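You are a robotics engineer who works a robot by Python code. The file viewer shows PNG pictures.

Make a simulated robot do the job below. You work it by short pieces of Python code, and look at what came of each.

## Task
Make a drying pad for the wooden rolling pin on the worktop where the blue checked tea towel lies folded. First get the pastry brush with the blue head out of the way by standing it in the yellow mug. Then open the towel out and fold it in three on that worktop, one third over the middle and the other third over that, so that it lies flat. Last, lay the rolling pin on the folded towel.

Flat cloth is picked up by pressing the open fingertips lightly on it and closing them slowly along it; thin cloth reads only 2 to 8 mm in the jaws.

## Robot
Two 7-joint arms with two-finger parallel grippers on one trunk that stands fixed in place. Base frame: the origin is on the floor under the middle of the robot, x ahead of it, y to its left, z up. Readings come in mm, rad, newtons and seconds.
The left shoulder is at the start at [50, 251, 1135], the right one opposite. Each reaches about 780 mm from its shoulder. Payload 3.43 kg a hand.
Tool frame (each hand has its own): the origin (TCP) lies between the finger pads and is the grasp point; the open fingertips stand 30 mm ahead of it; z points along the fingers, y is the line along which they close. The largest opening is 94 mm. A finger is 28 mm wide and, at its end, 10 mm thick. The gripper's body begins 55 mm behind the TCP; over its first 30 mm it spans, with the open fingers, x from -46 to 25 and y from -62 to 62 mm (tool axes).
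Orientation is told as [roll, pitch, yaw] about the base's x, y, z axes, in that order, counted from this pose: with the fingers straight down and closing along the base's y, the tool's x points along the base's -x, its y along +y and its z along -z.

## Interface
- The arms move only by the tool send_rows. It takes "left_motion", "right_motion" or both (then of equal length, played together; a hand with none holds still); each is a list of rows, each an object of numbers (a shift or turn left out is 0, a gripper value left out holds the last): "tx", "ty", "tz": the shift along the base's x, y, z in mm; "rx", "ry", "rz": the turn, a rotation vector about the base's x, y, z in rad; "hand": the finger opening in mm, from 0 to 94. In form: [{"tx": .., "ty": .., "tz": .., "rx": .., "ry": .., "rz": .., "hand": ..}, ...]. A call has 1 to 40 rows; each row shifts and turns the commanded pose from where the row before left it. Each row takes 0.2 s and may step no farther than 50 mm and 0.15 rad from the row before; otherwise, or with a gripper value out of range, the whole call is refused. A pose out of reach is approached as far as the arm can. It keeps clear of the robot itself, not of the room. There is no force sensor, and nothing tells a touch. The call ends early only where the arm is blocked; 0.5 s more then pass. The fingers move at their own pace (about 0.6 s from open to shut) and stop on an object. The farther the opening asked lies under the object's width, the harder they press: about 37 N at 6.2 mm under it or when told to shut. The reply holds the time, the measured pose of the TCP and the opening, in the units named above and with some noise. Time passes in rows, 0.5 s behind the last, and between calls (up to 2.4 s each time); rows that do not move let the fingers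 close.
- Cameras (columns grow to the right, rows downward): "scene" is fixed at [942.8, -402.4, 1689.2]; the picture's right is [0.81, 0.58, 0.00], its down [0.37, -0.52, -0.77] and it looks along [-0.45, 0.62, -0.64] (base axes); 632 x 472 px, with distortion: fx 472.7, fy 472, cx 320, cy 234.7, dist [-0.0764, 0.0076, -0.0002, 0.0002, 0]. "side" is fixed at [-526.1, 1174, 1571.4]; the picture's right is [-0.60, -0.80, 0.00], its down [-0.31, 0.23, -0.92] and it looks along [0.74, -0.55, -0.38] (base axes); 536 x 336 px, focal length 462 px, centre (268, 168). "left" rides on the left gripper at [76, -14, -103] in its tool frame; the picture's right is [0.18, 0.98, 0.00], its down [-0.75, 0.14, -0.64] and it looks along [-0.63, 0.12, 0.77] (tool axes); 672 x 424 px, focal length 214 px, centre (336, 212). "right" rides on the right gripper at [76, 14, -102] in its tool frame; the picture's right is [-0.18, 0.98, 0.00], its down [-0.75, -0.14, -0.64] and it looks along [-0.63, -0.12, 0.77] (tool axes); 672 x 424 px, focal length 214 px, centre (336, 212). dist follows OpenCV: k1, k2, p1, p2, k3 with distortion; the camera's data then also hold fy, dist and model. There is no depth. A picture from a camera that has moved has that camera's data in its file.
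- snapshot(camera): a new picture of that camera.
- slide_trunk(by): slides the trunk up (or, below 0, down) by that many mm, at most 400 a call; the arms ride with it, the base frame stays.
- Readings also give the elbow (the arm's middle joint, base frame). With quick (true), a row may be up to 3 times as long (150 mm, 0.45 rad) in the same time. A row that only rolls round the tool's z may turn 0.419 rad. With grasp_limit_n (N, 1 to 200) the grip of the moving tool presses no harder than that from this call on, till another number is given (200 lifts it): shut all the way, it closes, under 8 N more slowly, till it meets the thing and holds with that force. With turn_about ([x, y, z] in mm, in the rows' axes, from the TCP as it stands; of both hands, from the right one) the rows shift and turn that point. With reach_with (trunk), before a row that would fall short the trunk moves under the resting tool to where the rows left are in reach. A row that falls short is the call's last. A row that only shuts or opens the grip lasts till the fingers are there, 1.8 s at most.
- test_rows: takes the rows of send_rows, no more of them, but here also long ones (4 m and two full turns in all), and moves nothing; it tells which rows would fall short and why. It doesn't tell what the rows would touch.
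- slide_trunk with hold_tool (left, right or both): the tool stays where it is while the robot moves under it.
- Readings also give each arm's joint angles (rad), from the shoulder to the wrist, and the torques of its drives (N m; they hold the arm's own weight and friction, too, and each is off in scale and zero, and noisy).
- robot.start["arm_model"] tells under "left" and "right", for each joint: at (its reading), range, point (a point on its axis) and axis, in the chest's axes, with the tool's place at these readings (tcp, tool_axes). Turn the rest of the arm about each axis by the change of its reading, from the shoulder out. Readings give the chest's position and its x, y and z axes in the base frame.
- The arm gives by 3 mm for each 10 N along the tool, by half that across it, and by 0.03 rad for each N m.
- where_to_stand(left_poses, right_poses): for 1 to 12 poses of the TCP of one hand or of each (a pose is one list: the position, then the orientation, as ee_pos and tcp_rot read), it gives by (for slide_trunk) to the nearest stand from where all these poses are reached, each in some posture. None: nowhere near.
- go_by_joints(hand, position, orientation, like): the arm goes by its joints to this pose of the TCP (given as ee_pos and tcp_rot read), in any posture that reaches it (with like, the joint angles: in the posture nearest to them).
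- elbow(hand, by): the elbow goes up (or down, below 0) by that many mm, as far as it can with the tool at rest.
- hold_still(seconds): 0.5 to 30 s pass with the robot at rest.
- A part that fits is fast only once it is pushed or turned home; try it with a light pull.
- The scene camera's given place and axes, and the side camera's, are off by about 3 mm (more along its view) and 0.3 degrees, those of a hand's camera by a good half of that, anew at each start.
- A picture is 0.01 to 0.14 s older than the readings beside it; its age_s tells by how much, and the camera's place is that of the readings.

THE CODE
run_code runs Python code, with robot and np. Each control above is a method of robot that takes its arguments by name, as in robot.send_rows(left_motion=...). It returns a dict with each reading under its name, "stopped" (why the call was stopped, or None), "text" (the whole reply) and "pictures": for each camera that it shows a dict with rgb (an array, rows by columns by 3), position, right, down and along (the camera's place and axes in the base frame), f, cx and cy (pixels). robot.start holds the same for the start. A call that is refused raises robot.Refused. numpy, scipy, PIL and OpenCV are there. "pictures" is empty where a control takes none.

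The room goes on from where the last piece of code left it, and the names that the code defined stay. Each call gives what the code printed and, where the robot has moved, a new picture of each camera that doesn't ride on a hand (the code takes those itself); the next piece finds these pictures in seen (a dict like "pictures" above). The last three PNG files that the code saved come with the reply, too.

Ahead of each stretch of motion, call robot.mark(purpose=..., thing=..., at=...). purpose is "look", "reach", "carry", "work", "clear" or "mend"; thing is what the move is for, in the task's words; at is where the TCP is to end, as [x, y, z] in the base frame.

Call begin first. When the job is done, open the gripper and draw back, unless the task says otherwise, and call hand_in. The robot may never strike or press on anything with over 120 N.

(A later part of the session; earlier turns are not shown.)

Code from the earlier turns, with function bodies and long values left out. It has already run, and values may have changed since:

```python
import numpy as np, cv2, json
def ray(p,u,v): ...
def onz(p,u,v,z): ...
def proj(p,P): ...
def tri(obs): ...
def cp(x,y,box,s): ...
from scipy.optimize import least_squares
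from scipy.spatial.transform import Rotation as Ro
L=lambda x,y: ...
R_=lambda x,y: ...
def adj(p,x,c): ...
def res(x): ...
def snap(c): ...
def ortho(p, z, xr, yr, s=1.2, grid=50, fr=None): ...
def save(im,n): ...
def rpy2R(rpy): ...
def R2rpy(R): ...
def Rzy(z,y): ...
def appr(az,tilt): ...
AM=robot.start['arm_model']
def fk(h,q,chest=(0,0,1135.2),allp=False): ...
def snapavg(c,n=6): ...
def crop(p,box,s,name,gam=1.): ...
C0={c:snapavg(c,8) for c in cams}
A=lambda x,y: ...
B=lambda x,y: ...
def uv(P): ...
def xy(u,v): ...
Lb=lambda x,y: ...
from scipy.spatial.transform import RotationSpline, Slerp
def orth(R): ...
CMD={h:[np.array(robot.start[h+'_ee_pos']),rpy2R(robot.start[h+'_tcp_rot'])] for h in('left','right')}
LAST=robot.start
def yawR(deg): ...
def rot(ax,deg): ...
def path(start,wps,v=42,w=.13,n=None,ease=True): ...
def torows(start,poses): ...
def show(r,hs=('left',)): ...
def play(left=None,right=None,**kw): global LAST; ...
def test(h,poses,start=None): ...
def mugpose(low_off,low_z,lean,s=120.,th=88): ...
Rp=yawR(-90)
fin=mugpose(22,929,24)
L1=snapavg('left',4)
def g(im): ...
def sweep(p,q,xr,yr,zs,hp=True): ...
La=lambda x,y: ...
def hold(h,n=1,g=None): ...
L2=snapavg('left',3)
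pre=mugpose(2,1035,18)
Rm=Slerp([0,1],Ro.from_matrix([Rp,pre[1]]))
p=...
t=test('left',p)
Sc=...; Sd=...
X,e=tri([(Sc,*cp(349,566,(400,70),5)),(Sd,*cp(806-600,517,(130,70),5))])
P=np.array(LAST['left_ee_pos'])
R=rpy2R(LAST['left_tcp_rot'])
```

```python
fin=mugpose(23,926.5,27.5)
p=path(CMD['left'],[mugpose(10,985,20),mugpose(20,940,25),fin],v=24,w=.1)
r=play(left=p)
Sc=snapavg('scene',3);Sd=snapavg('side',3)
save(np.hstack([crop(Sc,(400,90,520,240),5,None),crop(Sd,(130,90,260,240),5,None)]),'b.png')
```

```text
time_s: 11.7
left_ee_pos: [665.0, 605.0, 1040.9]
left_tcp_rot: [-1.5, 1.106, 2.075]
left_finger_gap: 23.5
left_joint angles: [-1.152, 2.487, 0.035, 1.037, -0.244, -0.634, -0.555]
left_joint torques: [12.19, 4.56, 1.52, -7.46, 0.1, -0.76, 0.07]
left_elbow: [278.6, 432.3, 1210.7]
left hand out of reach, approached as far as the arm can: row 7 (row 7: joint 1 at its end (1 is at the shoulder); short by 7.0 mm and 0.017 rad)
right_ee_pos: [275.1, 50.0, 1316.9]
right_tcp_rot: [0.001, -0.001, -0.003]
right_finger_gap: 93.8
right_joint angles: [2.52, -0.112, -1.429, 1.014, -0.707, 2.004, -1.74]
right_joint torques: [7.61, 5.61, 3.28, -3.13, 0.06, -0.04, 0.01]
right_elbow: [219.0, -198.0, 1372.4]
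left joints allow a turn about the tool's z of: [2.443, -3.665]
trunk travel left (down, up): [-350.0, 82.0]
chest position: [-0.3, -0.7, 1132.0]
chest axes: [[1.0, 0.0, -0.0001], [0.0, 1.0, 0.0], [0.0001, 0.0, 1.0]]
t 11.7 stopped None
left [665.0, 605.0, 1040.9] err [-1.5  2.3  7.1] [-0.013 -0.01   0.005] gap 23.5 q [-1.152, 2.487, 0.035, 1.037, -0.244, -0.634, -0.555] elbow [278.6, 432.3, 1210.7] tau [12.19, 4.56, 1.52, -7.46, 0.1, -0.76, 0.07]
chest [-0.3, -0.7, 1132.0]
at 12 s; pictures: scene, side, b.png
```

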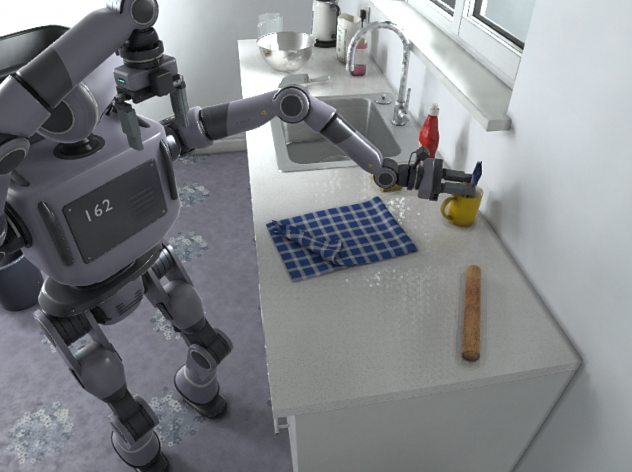

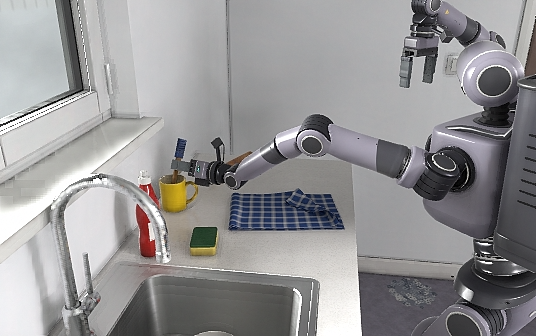

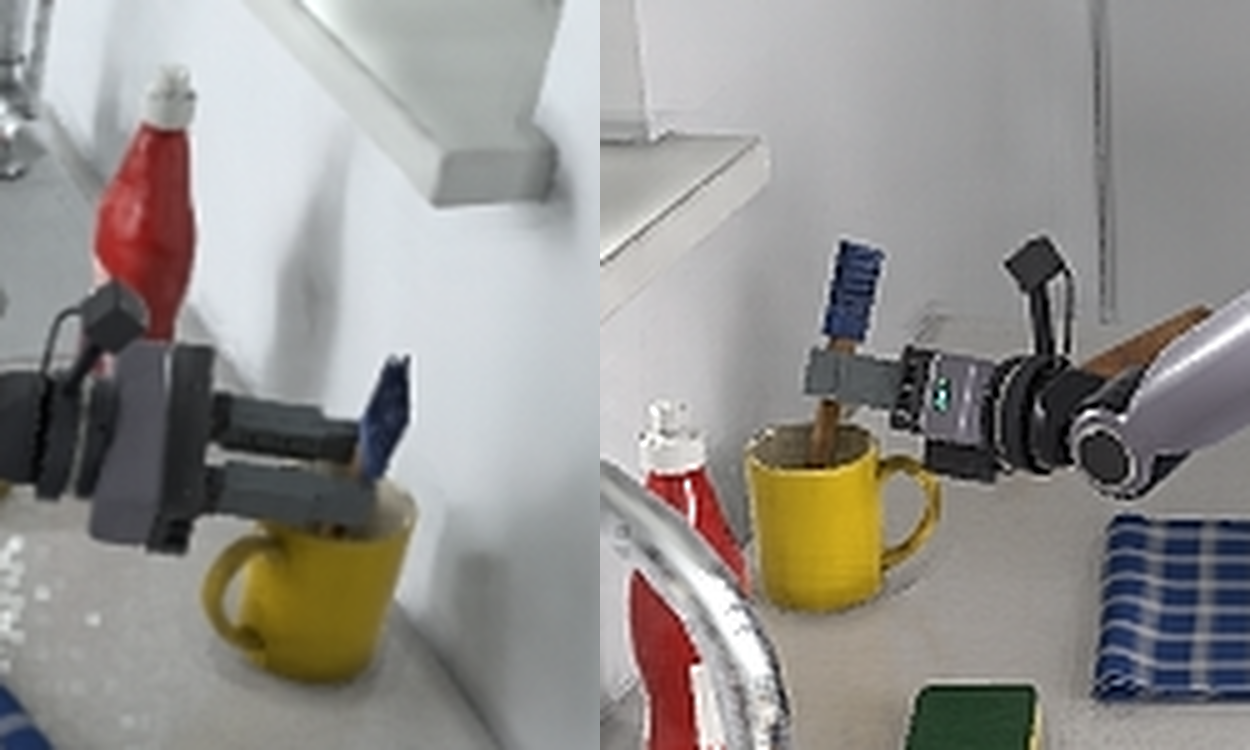

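```python
def sync(r,hs=('left','right')):
    for h in hs: CMD[h]=[np.array(r[h+'_ee_pos'],float),rpy2R(r[h+'_tcp_rot'])]
r=robot.slide_trunk(by=-8);sync(r);show(r,('left','right'));LAST=r
P,R=CMD['left'];print('handle end',P+R@[-126.7,3.6,26.2])
back=P-R[:,2]*60+[0,0,12]
robot.mark(purpose='clear',thing='pastry brush standing in the yellow mug',at=[float(a) for a in back.round()])
p=[(P,R,38)]+path(CMD['left'],[(P-R[:,2]*25+[0,0,2],R),(back,R)],v=25)
t=test('left',p)
if 'every row' in t['text']:
    r=play(left=p)
    Sc=snapavg('scene',3);Sd=snapavg('side',3)
    save(np.hstack([crop(Sc,(400,90,520,240),5,None),crop(Sd,(130,90,260,240),5,None)]),'b.png')
    L4=snapavg('left',3);crop(L4,(0,0,672,424),2,'a.png',.85)
```

```text
t 12.6 stopped None
left [665.2, 605.3, 1034.0] err [0. 0. 0.] [0. 0. 0.] gap 23.5 q [-1.162, 2.485, 0.04, 1.033, -0.246, -0.637, -0.555] elbow [271.6, 430.8, 1202.4] tau [11.45, 4.79, 1.32, -7.37, 0.06, -0.79, 0.13]
right [274.0, 50.2, 1310.0] err [0. 0. 0.] [0. 0. 0.] gap 93.8 q [2.515, -0.105, -1.429, 1.033, -0.707, 1.993, -1.733] elbow [221.6, -200.2, 1365.8] tau [7.53, 5.56, 3.44, -3.07, 0.06, -0.14, 0.04]
chest [0.3, -0.6, 1127.8]
handle end [662.79265839 663.19781865 918.26609269]
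5 every row is in reach
t 14.3 stopped None
left [610.3, 578.7, 1047.0] err [-0.6 -1.2 -1. ] [-0.     0.     0.002] gap 38.4 q [-0.888, 2.339, 0.04, 1.438, -0.239, -0.794, -0.813] elbow [223.5, 463.2, 1243.3] tau [9.59, 8.04, 2.82, -5.93, -0.36, -0.58, 0.16]
chest [0.5, 0.2, 1126.4]
at 14 s; pictures: scene, side, b.png, a.png
```

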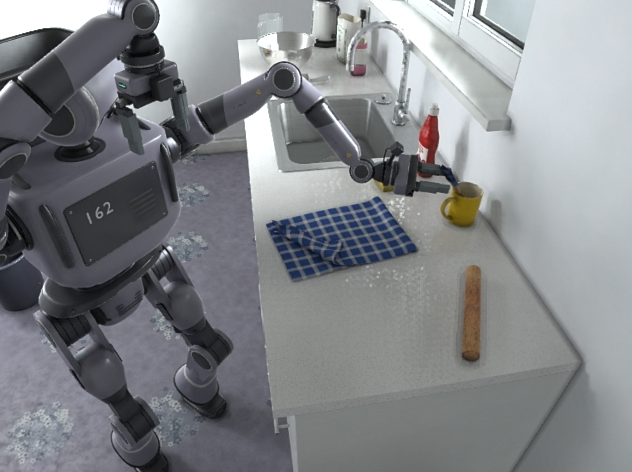

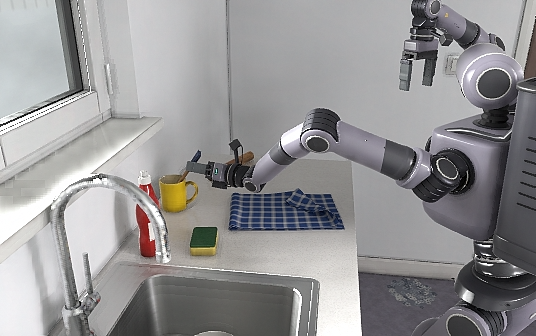

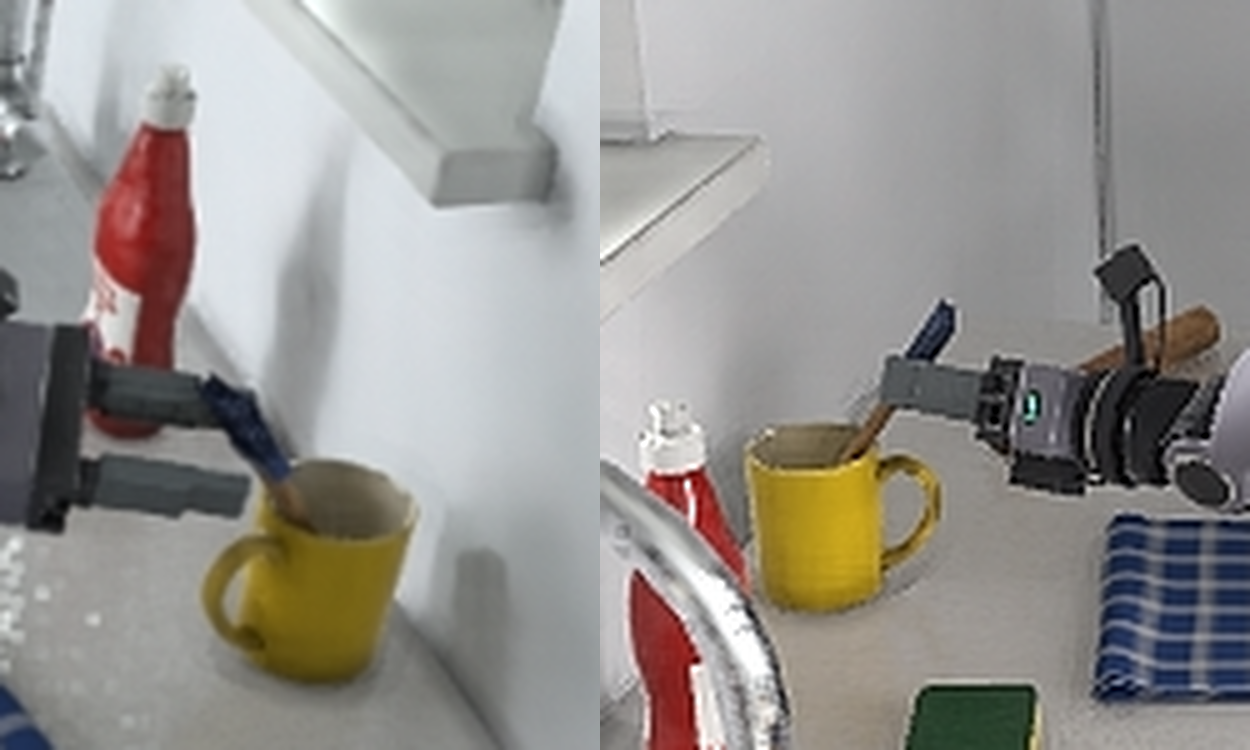

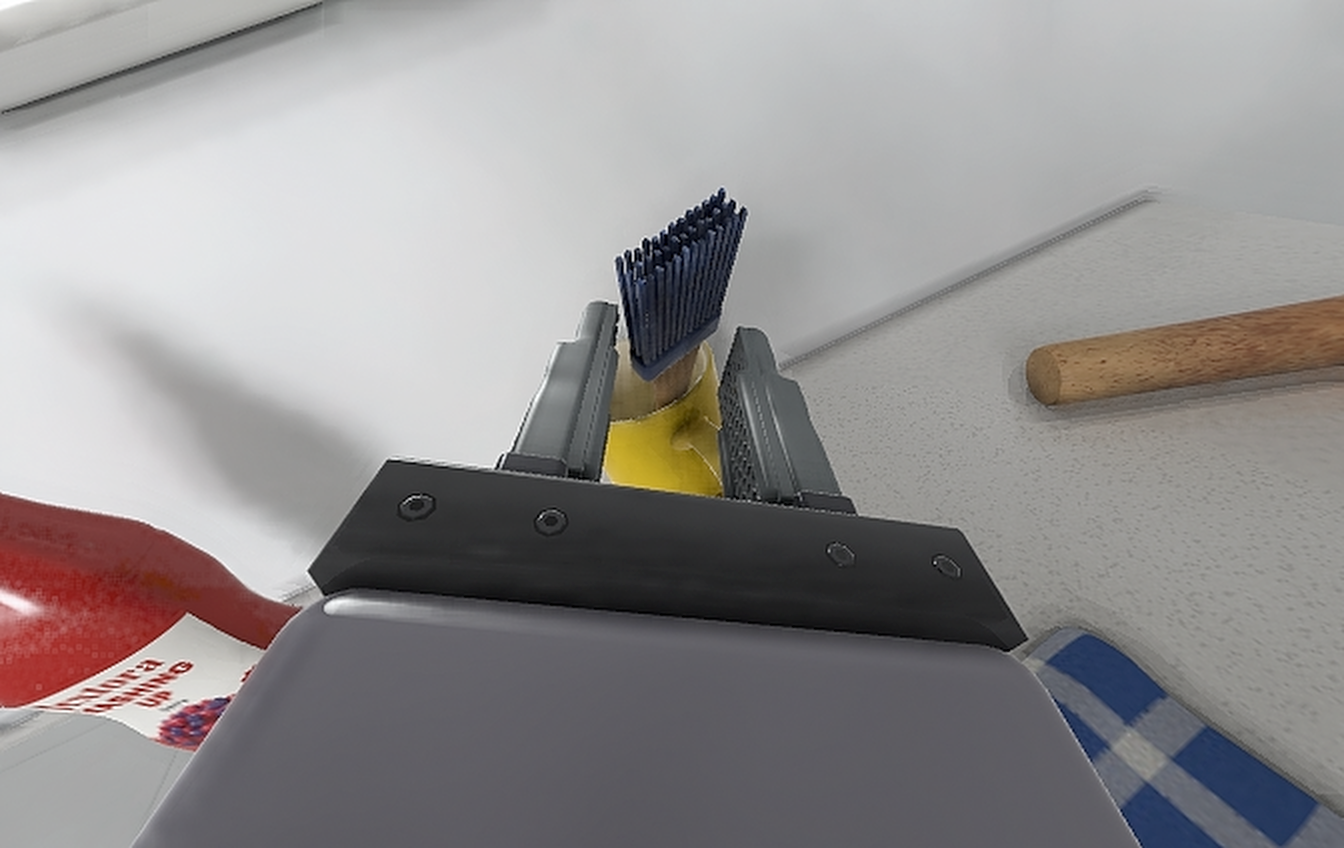

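```python
Sc=snapavg('scene',4);Sd=snapavg('side',4);L4=snapavg('left',3)
A=lambda x,y:(Sc,*cp(x,y,(400,90),5));B=lambda x,y:(Sd,*cp(x-600,y,(130,90),5));Lc=lambda x,y:(L4,*cp(x,y,(0,0),2))
for n,o in dict(tip=[A(210,385),B(948,310),Lc(681,235)],collar=[A(277,478),Lc(678,358)]).items():
    X,e=tri(o);print(n,X,e,uv(X))
print('pin near end',tri([Lc(1044,376),(C0['side'],*cp(351,205,(140,135),5))]))
import importlib
for m in('numba','torch','jax','cffi'):
    print(m,importlib.util.find_spec(m) is not None)
import shutil,os;print(shutil.which('gcc'),shutil.which('cc'),os.cpu_count())
crop(L4,(280,80,400,260),6,'a.png',.8)
```

```text
tip [ 620.2  569.1 1091.6] [2.7, 3.6, 1.2] [466.6 457.5]
collar [ 650.8  600.  1032.4] [0.2, 0.2] [467.2 501. ]
pin near end (array([778.1, 453.7, 931.4]), [0.5, 0.5])
numba False
torch False
jax False
cffi False
None None 2
at 14 s; pictures: a.png
```

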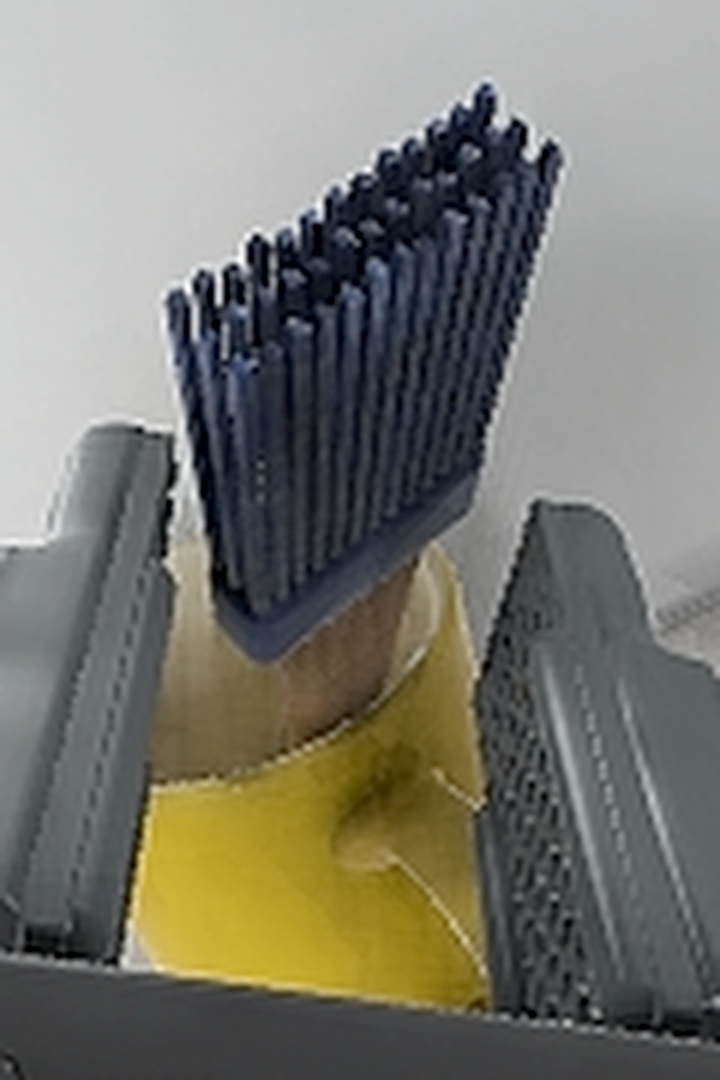

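```python
MUG=np.array([672.7,642.])
def hd(a): a=np.radians(a);return np.array([np.cos(a),np.sin(a),0])
UP=np.array([0,0,1.])
d0=hd(-125.6);b0=d0*np.sin(np.radians(34.4))+UP*np.cos(np.radians(34.4))
E0=np.r_[MUG,924.]-25*d0;G0=E0+147*b0;print('grip',G0.round(1))
Rg=Rzy(appr(50,88),-hd(140));Pg=G0-18*Rg[:,2]
def lean(azl,deg): return rot(np.cross(UP,hd(azl)),deg)
def brushpose(off,z,azl,deg,yaw=0):
    Q=lean(azl,deg)@rot(UP,yaw)@lean(-125.6,-34.4);E=np.r_[MUG,z]-off*hd(azl)
    return E+Q@(Pg-E0),Q@Rg
m1=brushpose(10,931,-150,16);m2=brushpose(8,932,130,12);m3=brushpose(21,927,115,28.5,-5)
for m in(m1,m2,m3):print(m[0].round(),m[1][:,2].round(2))
p1=path(CMD['left'],[(Pg,Rg,62)],v=20,w=.12)
p2=path((Pg,Rg),[m1,m2,m3],v=25,w=.12)
test('left',p1+p2)
print([ (P+R[:,2]*30).round().tolist() for P,R,_ in p1])
```

```text
grip [ 638.9  594.8 1045.3]
[ 635.  615. 1079.] [ 0.65  0.67 -0.36]
[ 647.  650. 1087.] [ 0.61  0.51 -0.6 ]
[ 639.  682. 1068.] [ 0.71  0.27 -0.64]
17 left hand would fall short: row 14, 15, 16 (row 14: joint 1 at its end (1 is at the shoulder); short by 3.0 mm and 0.035 rad; no clear posture reaches the last pose from here; with reach_with the robot looks for a place from which the rows are in reach)
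[[639.0, 594.0, 1047.0], [641.0, 596.0, 1047.0], [642.0, 598.0, 1047.0], [644.0, 600.0, 1046.0], [645.0, 602.0, 1046.0], [646.0, 603.0, 1045.0], [647.0, 604.0, 1045.0]]
at 14 s; pictures: scene, side
```

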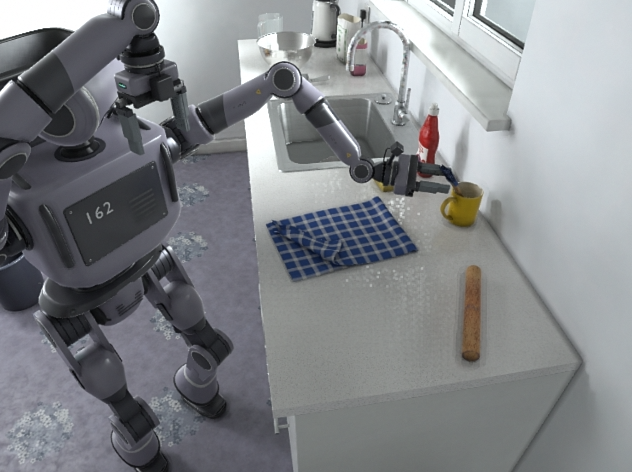

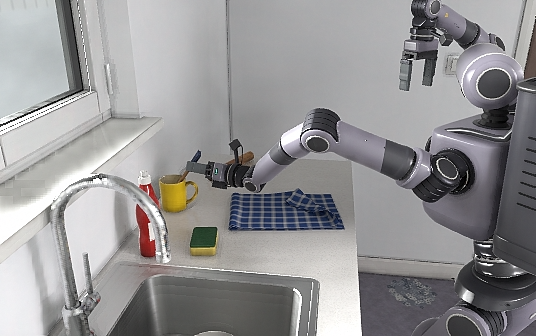

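```python
for azl in(115,130):
  for yaw in(-20,10,25):
    m3=brushpose(21,927,azl,28.5,yaw);m2=brushpose(8,932,140,12,yaw*.6);m1=brushpose(10,931,-150,16,yaw*.2)
    p2=path((Pg,Rg),[m1,m2,m3],v=25,w=.12);W=m3[0]-190*m3[1][:,2]
    print(azl,yaw,W.round(),np.linalg.norm(W-[50,251,1127]).round(),end=' ');test('left',p1+p2)
```

```text
115 -20 [ 480.  660. 1170.] 595.0 17 left hand would fall short: row 15, 16, 17 (row 15: joint 1, 7 at its end (1 is at the shoulder); short by 5.0 mm and 0.035 rad; no clear posture reaches the last pose from here; with reach_with the robot looks for a place from which the rows are in reach)
115 10 [ 536.  606. 1209.] 608.0 17 left hand would fall short: row 14, 15, 16, 17 (row 14: joint 1 at its end (1 is at the shoulder); short by 4.0 mm and 0.035 rad; no clear posture reaches the last pose from here; with reach_with the robot looks for a place from which the rows are in reach)
115 25 [ 574.  593. 1225.] 633.0 18 left hand would fall short: row 14, 15, 16, 17 (row 14: joint 1, 2 at its end (1 is at the shoulder); short by 6.0 mm and 0.052 rad; no clear posture reaches the last pose from here; with reach_with the robot looks for a place from which the rows are in reach)
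130 -20 [ 459.  641. 1149.] 565.0 17 left hand would fall short: row 17 (row 17: joint 1, 7 at its end (1 is at the shoulder); short by 5.0 mm and 0.035 rad; another posture of the arm reaches the last pose; with reach_with the robot looks for a place from which the rows are in reach)
130 10 [ 513.  586. 1190.] 575.0 17 every row is in reach
130 25 [ 550.  572. 1209.] 600.0 18 left hand would fall short: row 14, 15 (row 14: joint 1, 2 at its end (1 is at the shoulder); short by 5.0 mm and 0.052 rad; no clear posture reaches the last pose from here; it does with the tool turned by [0.367, -0.367, -0.035] rad about the base axes; with reach_with the robot looks for a place from which the rows are in reach)
at 14 s; pictures: scene, side
```

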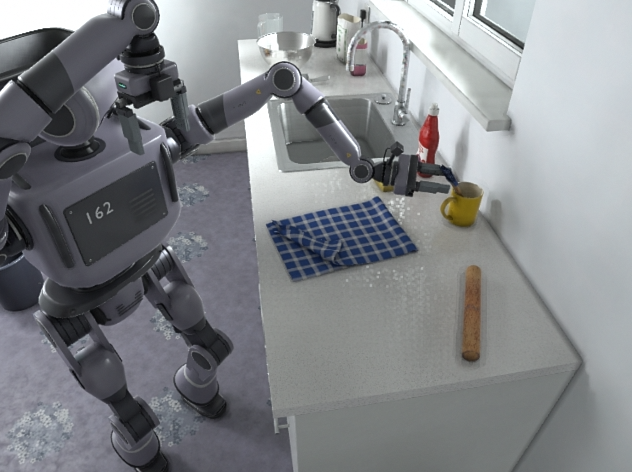

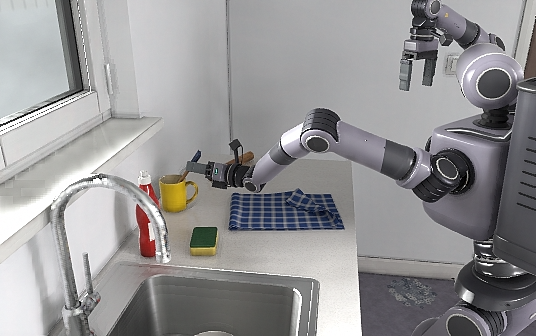

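```python
m3=brushpose(21,927,129,28.5,5);m2=brushpose(8,932,140,12,3);m1=brushpose(10,931,-150,16,1)
p2=path((Pg,Rg),[m1,m2,m3],v=25,w=.12);test('left',p1+p2)
robot.mark(purpose='mend',thing='pastry brush leaning out over the towel\'s place: lean it to the left in the yellow mug',at=[float(a) for a in m3[0].round()])
p1=[(CMD['left'][0],CMD['left'][1],66)]+path(CMD['left'],[(Pg,Rg,66)],v=20,w=.12)
r=play(left=p1)
L4=snapavg('left',3);crop(L4,(230,60,450,280),4,'a.png',.8)
Sc=snapavg('scene',3);Sd=snapavg('side',3)
save(np.hstack([crop(Sc,(400,120,520,240),5,None),crop(Sd,(130,120,260,240),5,None)]),'b.png')
```

```text
17 every row is in reach
t 16.7 stopped None
left [628.4, 579.7, 1044.9] err [ 1.1 -1.3 -1. ] [ 0.003  0.005 -0.001] gap 66.3 q [-1.107, 2.445, 0.356, 1.257, 0.384, -1.056, -0.848] elbow [266.3, 437.2, 1215.0] tau [11.51, 4.2, 2.93, -5.4, -0.78, -0.43, 0.14]
chest [2.2, 0.8, 1124.7]
at 17 s; pictures: scene, side, a.png, b.png
```

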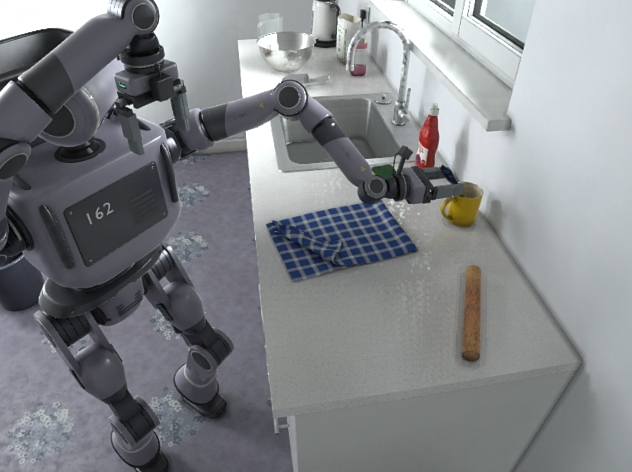

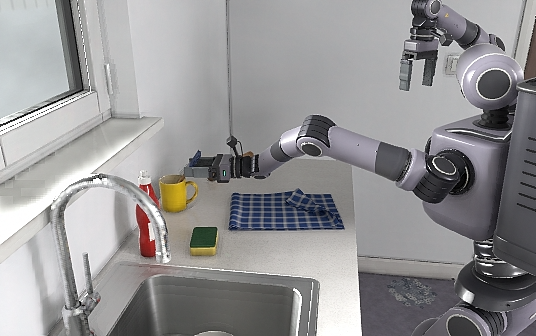

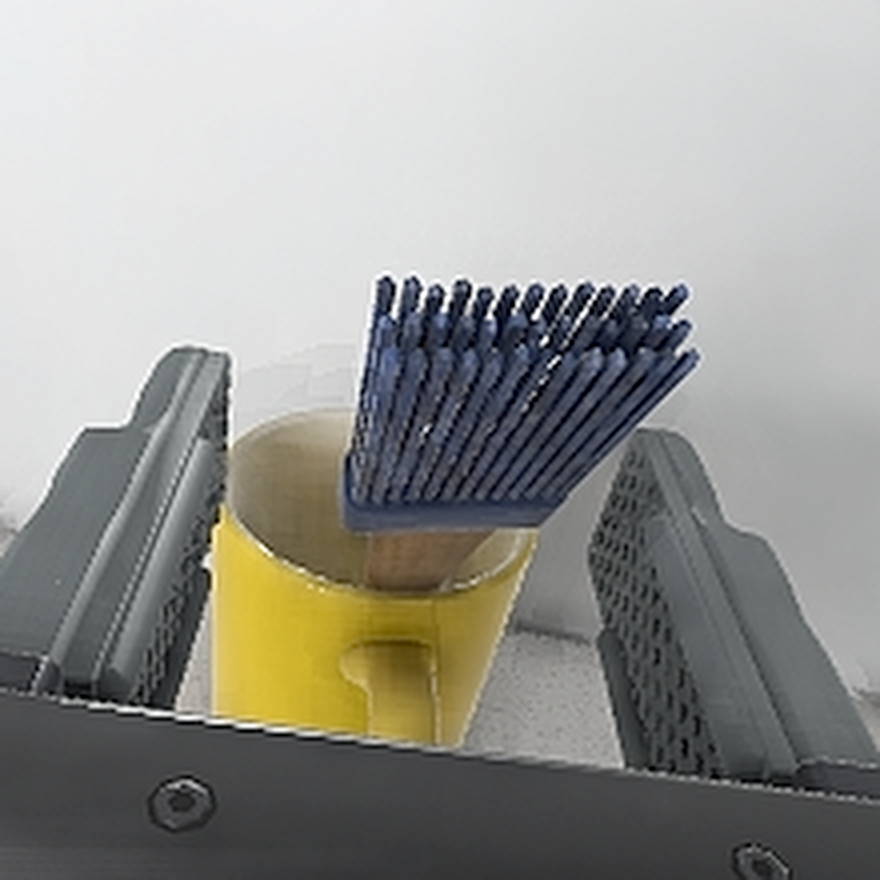

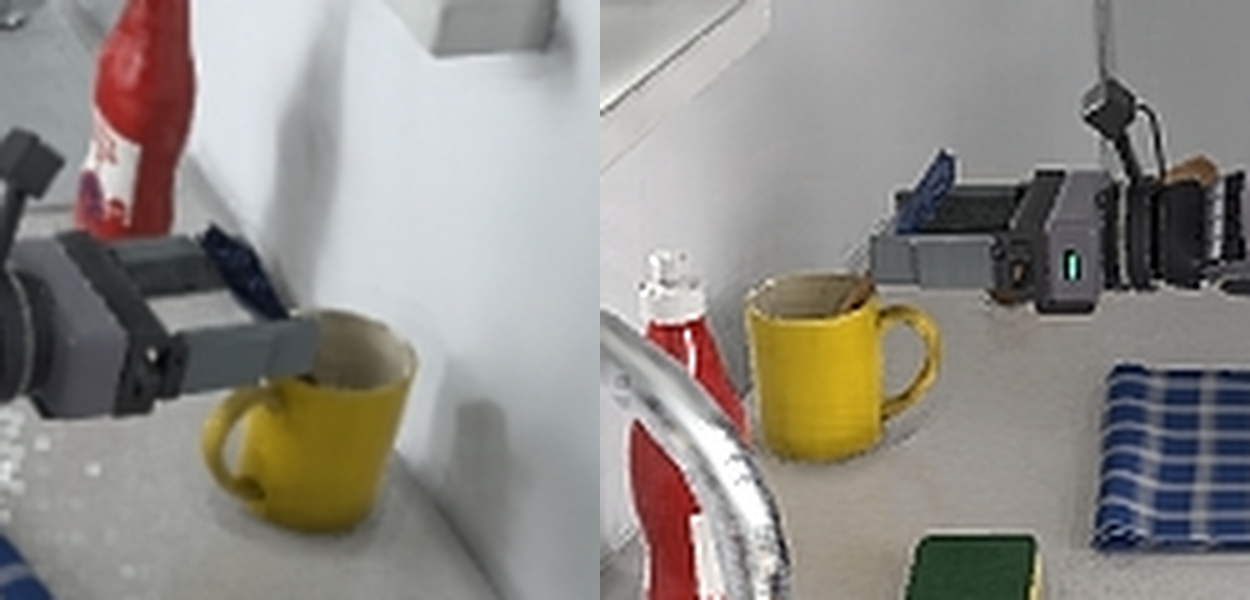

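```python
r=play(left=hold('left',1,0),grasp_limit_n=20)
L4=snapavg('left',2);crop(L4,(230,60,450,280),4,'a.png',.8)
if r['left_finger_gap']>28:
    p2=path(CMD['left'],[m1,m2,m3],v=25,w=.12)
    r=play(left=p2)
    L5=snapavg('left',3);crop(L5,(230,60,450,280),4,'c.png',.8)
    Sc=snapavg('scene',3);Sd=snapavg('side',3)
    save(np.hstack([crop(Sc,(400,120,520,240),5,None),crop(Sd,(130,120,260,240),5,None)]),'b.png')
```

```text
t 18.6 stopped None
left [628.4, 579.7, 1044.8] err [ 1.1 -1.3 -1.1] [ 0.003  0.004 -0.002] gap 36.8 q [-1.108, 2.445, 0.356, 1.257, 0.384, -1.056, -0.848] elbow [270.1, 435.6, 1213.9] tau [11.08, 4.91, 2.78, -5.59, -0.83, -0.45, 0.14]
chest [2.1, 0.9, 1124.7]
t 21.0 stopped None
left [633.0, 673.2, 1067.4] err [3.3 0.4 0.1] [ 0.003 -0.001 -0.003] gap 36.7 q [-1.161, 2.299, 0.67, 0.581, 2.007, -0.611, -2.211] elbow [249.5, 463.1, 1193.9] tau [11.04, 6.52, 2.86, -5.38, -0.14, 0.71, 0.1]
chest [2.2, 0.9, 1124.4]
at 21 s; pictures: scene, side, a.png, c.png, b.png
```

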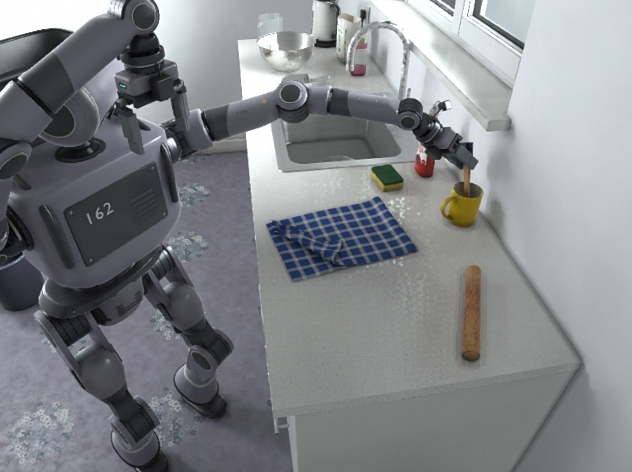

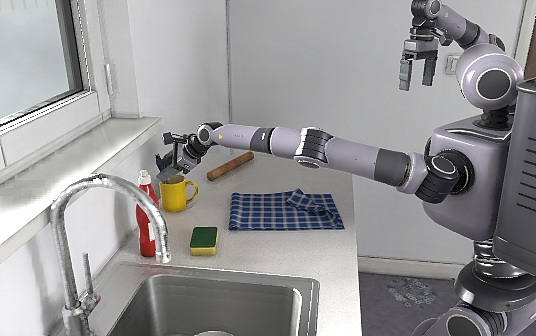

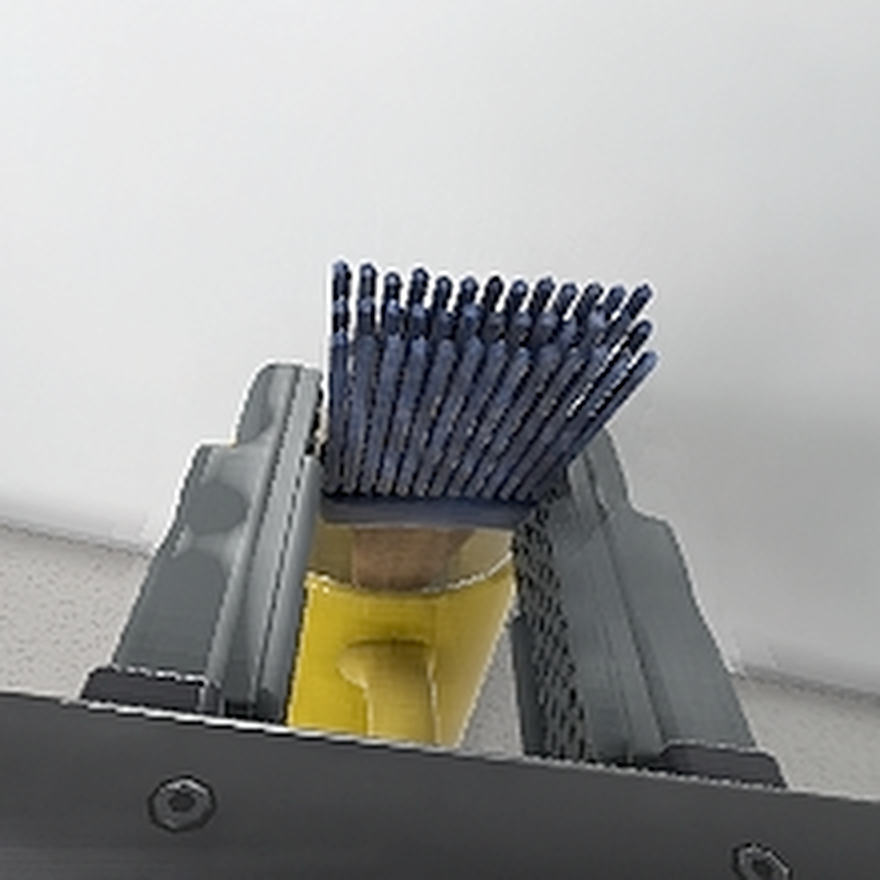

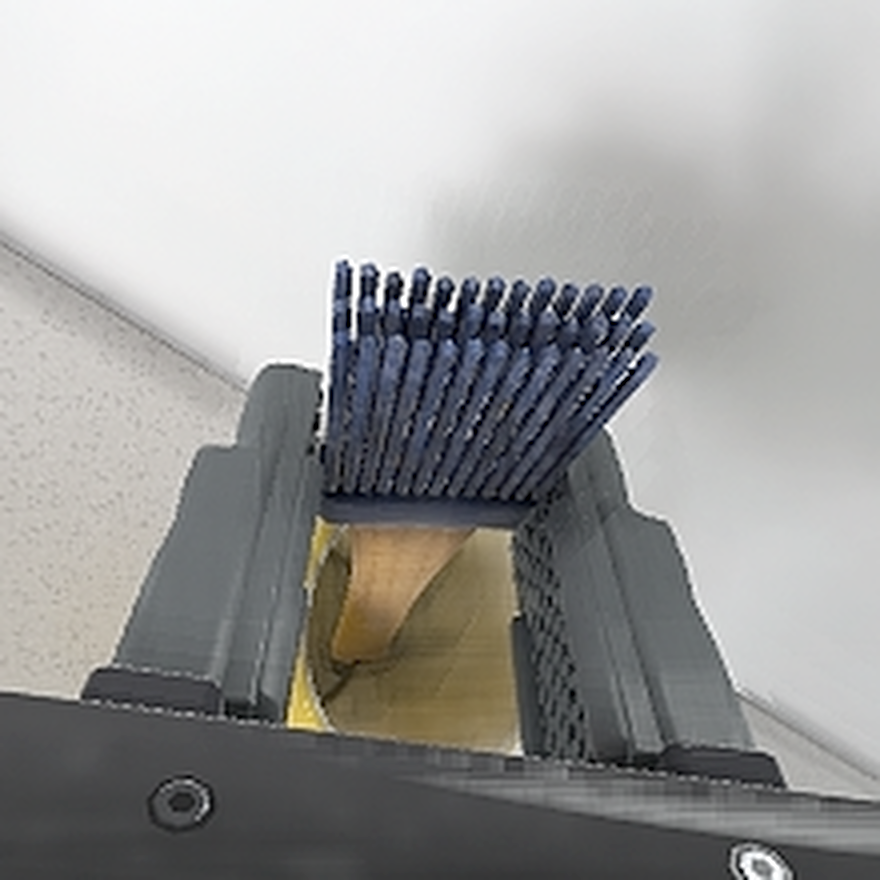

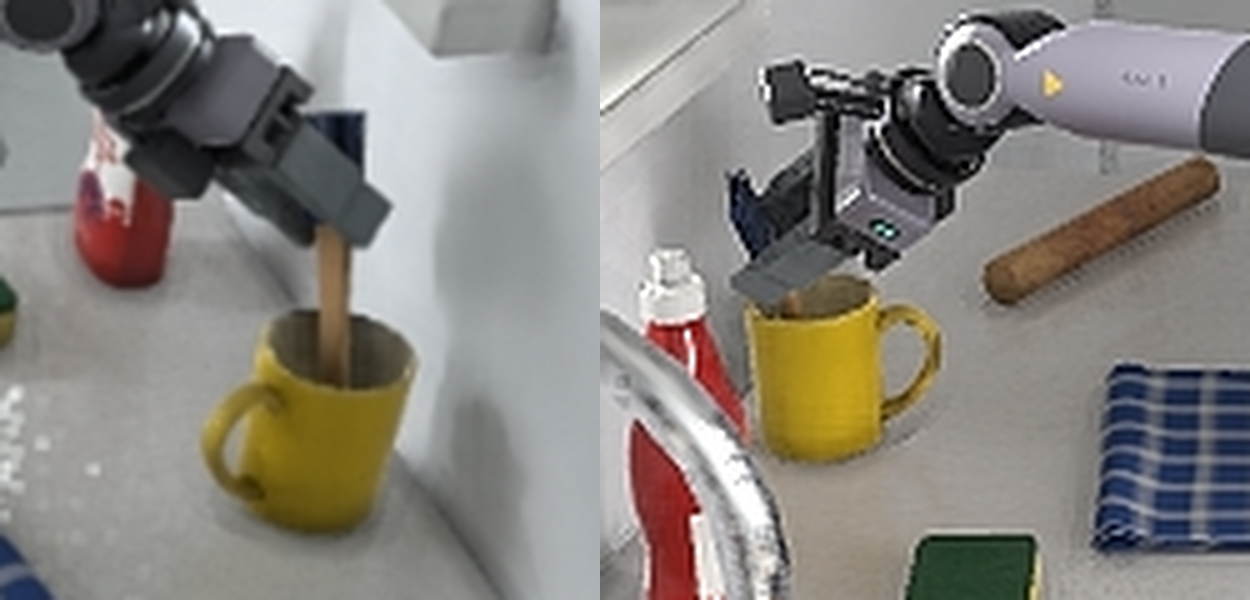

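```python
robot.mark(purpose='clear',thing='pastry brush standing in the yellow mug',at=[590,625,1120])
r=play(left=hold('left',1,90),grasp_limit_n=200)
L5=snapavg('left',3);crop(L5,(200,60,480,280),4,'c.png',.8)
Sc=snapavg('scene',3);Sd=snapavg('side',3)
save(np.hstack([crop(Sc,(400,120,520,240),5,None),crop(Sd,(130,120,260,240),5,None)]),'b.png')
```

```text
t 22.4 stopped None
left [633.0, 673.4, 1067.8] err [3.3 0.6 0.5] [0.002 0.002 0.   ] gap 90.0 q [-1.161, 2.299, 0.674, 0.578, 2.007, -0.613, -2.213] elbow [249.5, 463.1, 1193.9] tau [11.0, 5.65, 2.38, -5.08, -0.05, 0.78, 0.13]
chest [2.1, 0.9, 1124.4]
at 22 s; pictures: scene, side, c.png, b.png
```

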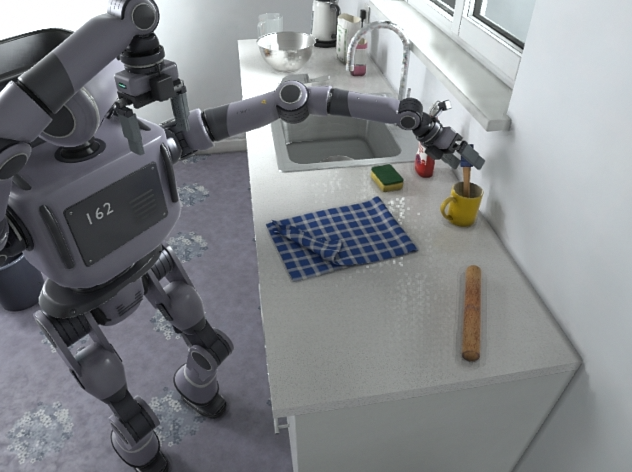

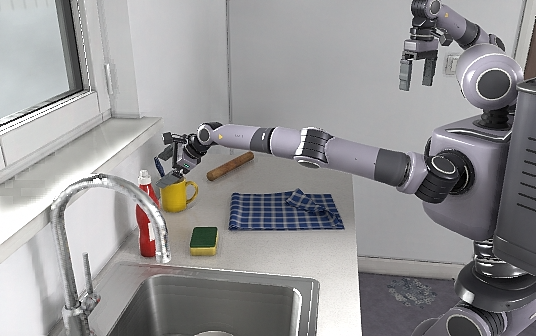

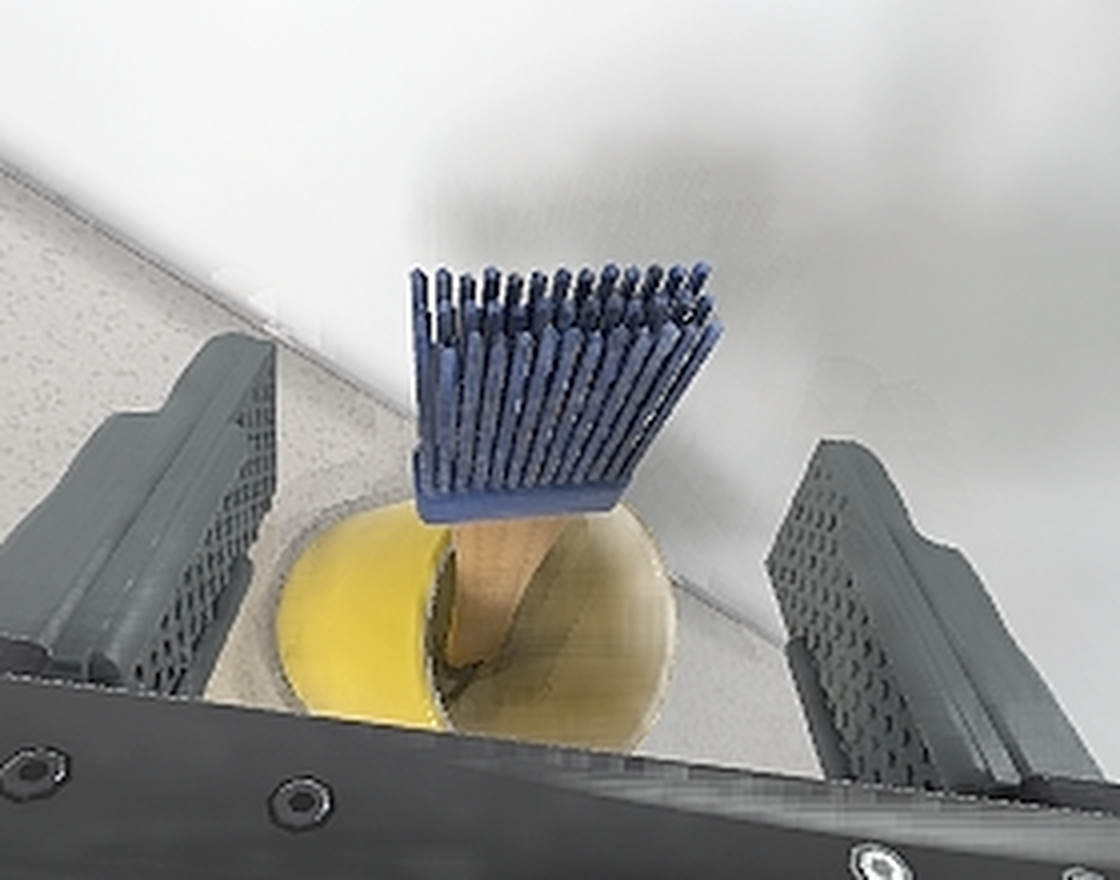

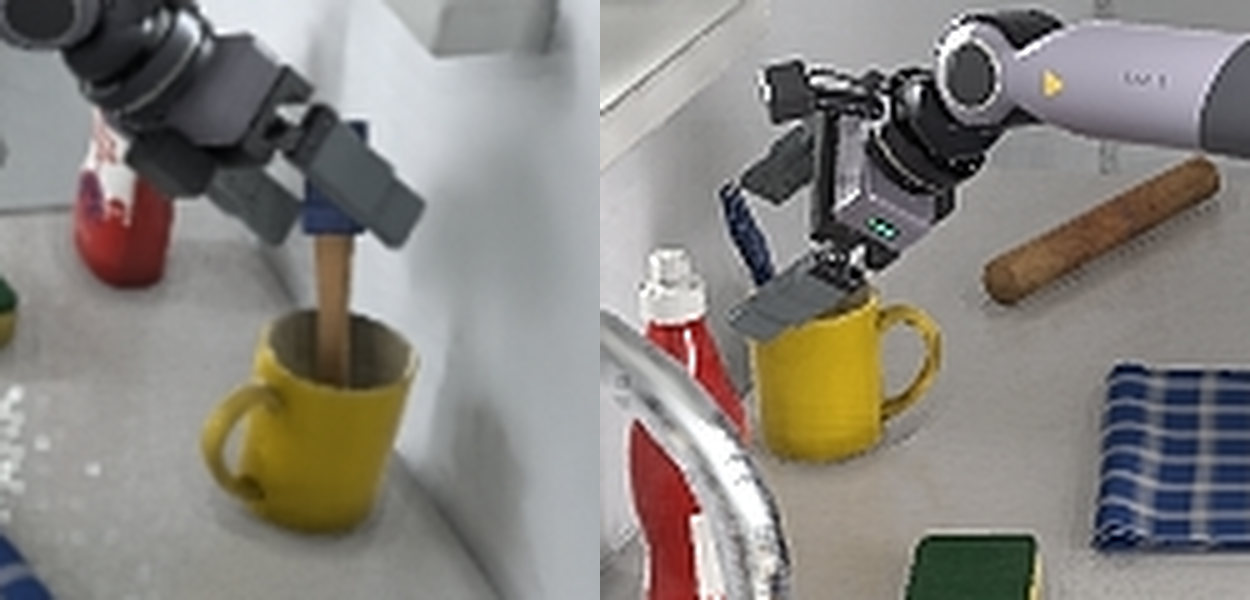

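```python
RNG=np.array(AM['left']['range'])
def ik(h,P,R,q0,zc,elb=None,w=.02):
    """numeric IK; elb = wanted elbow direction (from the shoulder-wrist line)"""
    def f(q):
        pos,Rt,Pj,AX=fk(h,q,(0,0,zc),True)
        r=list(pos-P)+list(200*Ro.from_matrix(Rt@R.T).as_rotvec())+list(w*(q-q0))
        if elb is not None:
            n=Pj[5]-Pj[1];n/=np.linalg.norm(n);e=np.cross(AX[3],n);e*=np.sign(e@(Pj[3]-Pj[1]));d=np.array(elb,float);d=d-n*(d@n);d/=np.linalg.norm(d)
            r+=list(2*(e-d))
        return r
    s=least_squares(f,np.clip(q0,RNG[:,0]+.021,RNG[:,1]-.021),bounds=(RNG[:,0]+.02,RNG[:,1]-.02))
    pos,Rt,Pj,AX=fk(h,s.x,(0,0,zc),True)
    return s.x,float(np.linalg.norm(s.fun[:6])),Pj[3]
# pin silhouettes
def hsvmask(p):
    h=cv2.cvtColor(p['rgb'],cv2.COLOR_RGB2HSV);return h
def drawpin(p,a,b,r,box,s):
    im=crop(p,box,s,None).copy();ax=(b-a)/np.linalg.norm(b-a);e1=np.cross(ax,UP);e1/=np.linalg.norm(e1);e2=np.cross(ax,e1)
    th=np.linspace(0,2*np.pi,40);ring=lambda c:proj(p,c+r*(np.outer(np.cos(th),e1)+np.outer(np.sin(th),e2)))
    T=lambda q:((q-box[:2]+.5)*s-.5).round().astype(np.int32)
    cv2.polylines(im,[T(ring(a)),T(ring(b)),cv2.convexHull(T(np.vstack([ring(a),ring(b)])))],True,(0,255,0),1);return im
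PA=np.array([778.,454,925]);PB=np.array([868.,217,925])
save(np.hstack([drawpin(C0['scene'],PA,PB,17,(450,255,495,370),6),drawpin(L2,PA,PB,17,(540,295,672,410),6)]),'a.png')
save(np.vstack([drawpin(C0['side'],PA,PB,17,(195,142,275,190),10),drawpin(L1,PA,PB,17,(526,280,626,365),8)]),'b.png')
```

```text
at 22 s; pictures: a.png, b.png
```

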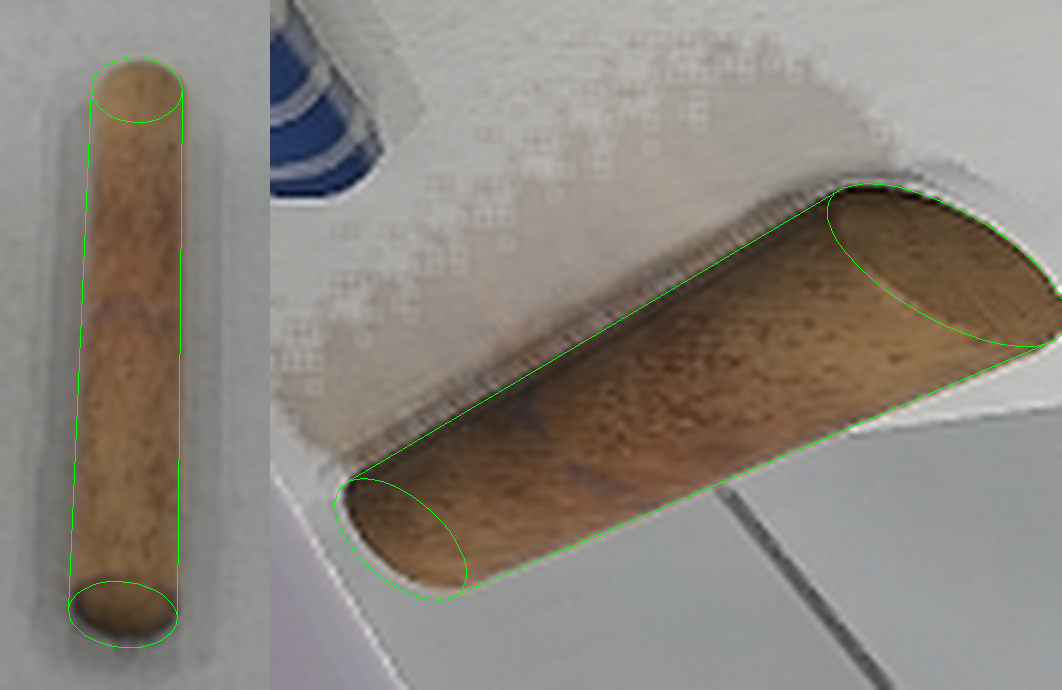

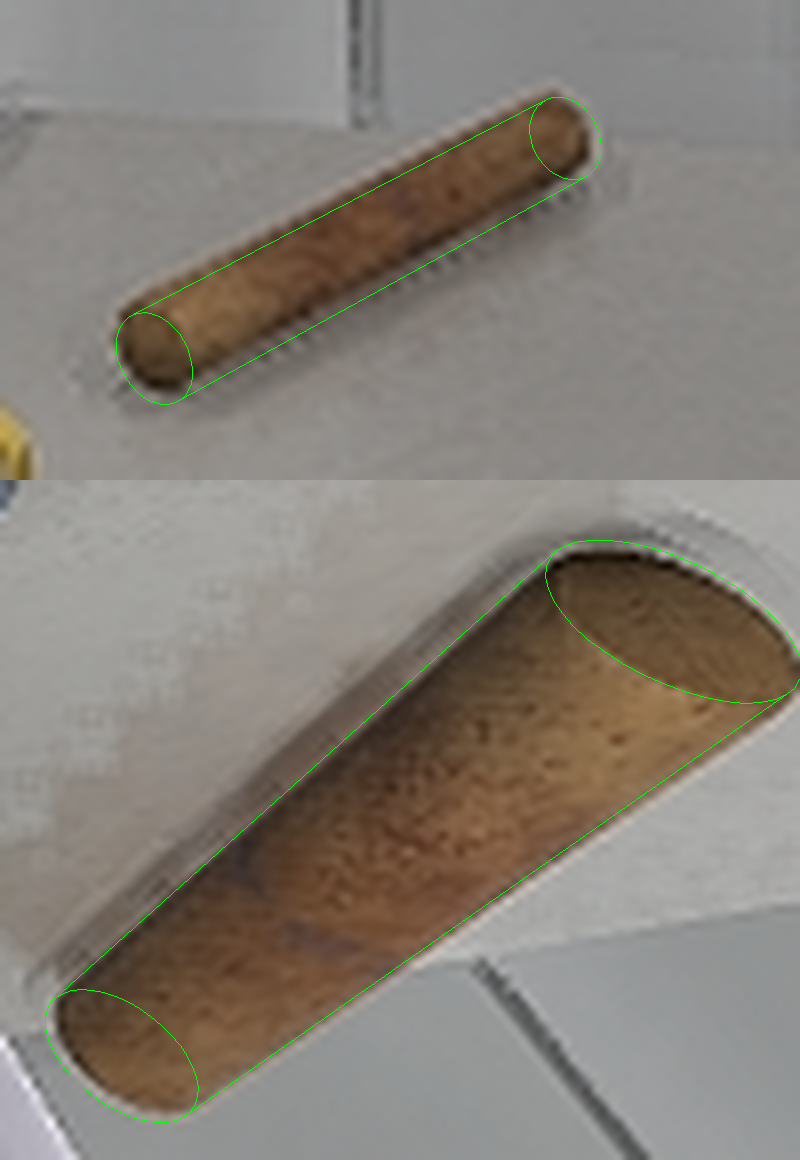

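```python
ZT=909.;RP=16.7
PA=np.array([779.,453,ZT+RP]);PB=np.array([866.5,220,ZT+RP]);pax=(PB-PA)/np.linalg.norm(PB-PA);pn=np.cross(UP,pax);print(pax,pn,np.degrees(np.arctan2(pn[1],pn[0])))
TH=77;Rr=Rzy(appr(18,TH),-hd(108))
def rollpose(c,oh,gap=0,R=None):
    # c: pin-axis point under the fingers; oh: fingertip overhang past the contact; gap above (neg: press)
    R=Rr if R is None else R
    return c+R[:,0]*(RP+14+gap)+R[:,2]*(oh-30),R
c0=PA+pax*24
for oh in(20,25,30,35):
    P,R=rollpose(c0,oh);W=P-190*R[:,2];print(oh,P.round(),W.round(),[np.linalg.norm(W-[51,251.5,z]).round(1) for z in(1125,1065,1035,1000)])
Ppre=rollpose(c0,-50,130)[0];print(Ppre)
qn=np.array(LAST['left_joint angles'])
for elb in([0,1,0],[0,1,.6],[0,1,-.5]):
  for q0 in([1.5,.6,-1.5,.9,0,.4,-1.5],[1.5,.6,-1.5,.9,2.5,-.4,-2.5],[1.5,.6,-1.5,.9,-2.5,-.4,1.5],[1.5,.6,-1.5,.9,0,-.4,1.5]):
    q,e,E=ik('left',Ppre,Rr,np.array(q0),1125,elb);print(elb,q.round(2),round(e,1),E.round())
```

```text
[ 0.35156372 -0.93616396  0.        ] [ 0.93616396  0.35156372 -0.        ] 20.582988918285373
20 [785. 430. 958.] [ 609.  372. 1001.] [np.float64(584.0), np.float64(574.3), np.float64(571.7), np.float64(570.6)]
25 [789. 431. 957.] [613. 374. 999.] [np.float64(589.0), np.float64(579.2), np.float64(576.6), np.float64(575.5)]
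30 [794. 433. 956.] [618. 375. 998.] [np.float64(594.0), np.float64(584.1), np.float64(581.5), np.float64(580.3)]
35 [799. 434. 954.] [623. 377. 997.] [np.float64(599.0), np.float64(589.1), np.float64(586.4), np.float64(585.2)]
[ 747.68339466  417.61516373 1100.27735376]
[0, 1, 0] [ 1.61  0.7  -1.57  1.    0.43 -0.66 -1.93] 0.0 [ 291.  427. 1133.]
[0, 1, 0] [ 1.61  0.7  -1.57  1.    0.43 -0.66 -1.93] 0.0 [ 291.  427. 1133.]
[0, 1, 0] [ 1.61  0.7  -1.57  1.   -2.71  0.66  1.21] 0.0 [ 291.  427. 1133.]
[0, 1, 0] [ 1.61  0.7  -1.57  1.    0.43 -0.66 -1.93] 0.0 [ 291.  427. 1133.]
[0, 1, 0.6] [ 1.91  0.61 -2.25  1.    0.57 -0.53 -1.51] 0.0 [ 292.  409. 1198.]
[0, 1, 0.6] [ 1.91  0.61 -2.25  1.    0.57 -0.53 -1.51] 0.0 [ 292.  409. 1198.]
[0, 1, 0.6] [ 1.91  0.61 -2.25  1.   -2.57  0.53  1.63] 0.0 [ 292.  409. 1198.]
[0, 1, 0.6] [ 1.91  0.61 -2.25  1.    0.57 -0.53 -1.51] 0.0 [ 292.  409. 1198.]
[0, 1, -0.5] [ 1.34  0.63 -0.99  1.    0.27 -0.74 -2.26] 0.0 [ 295.  414. 1078.]
[0, 1, -0.5] [ 1.34  0.63 -0.99  1.    0.27 -0.74 -2.26] 0.0 [ 295.  414. 1078.]
[0, 1, -0.5] [ 1.38  0.65 -1.08  1.   -2.84  0.73  0.94] 0.0 [ 294.  418. 1087.]
[0, 1, -0.5] [ 1.34  0.63 -0.99  1.    0.27 -0.74 -2.26] 0.0 [ 295.  414. 1078.]
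at 22 s; pictures: none, as the robot has not moved
```

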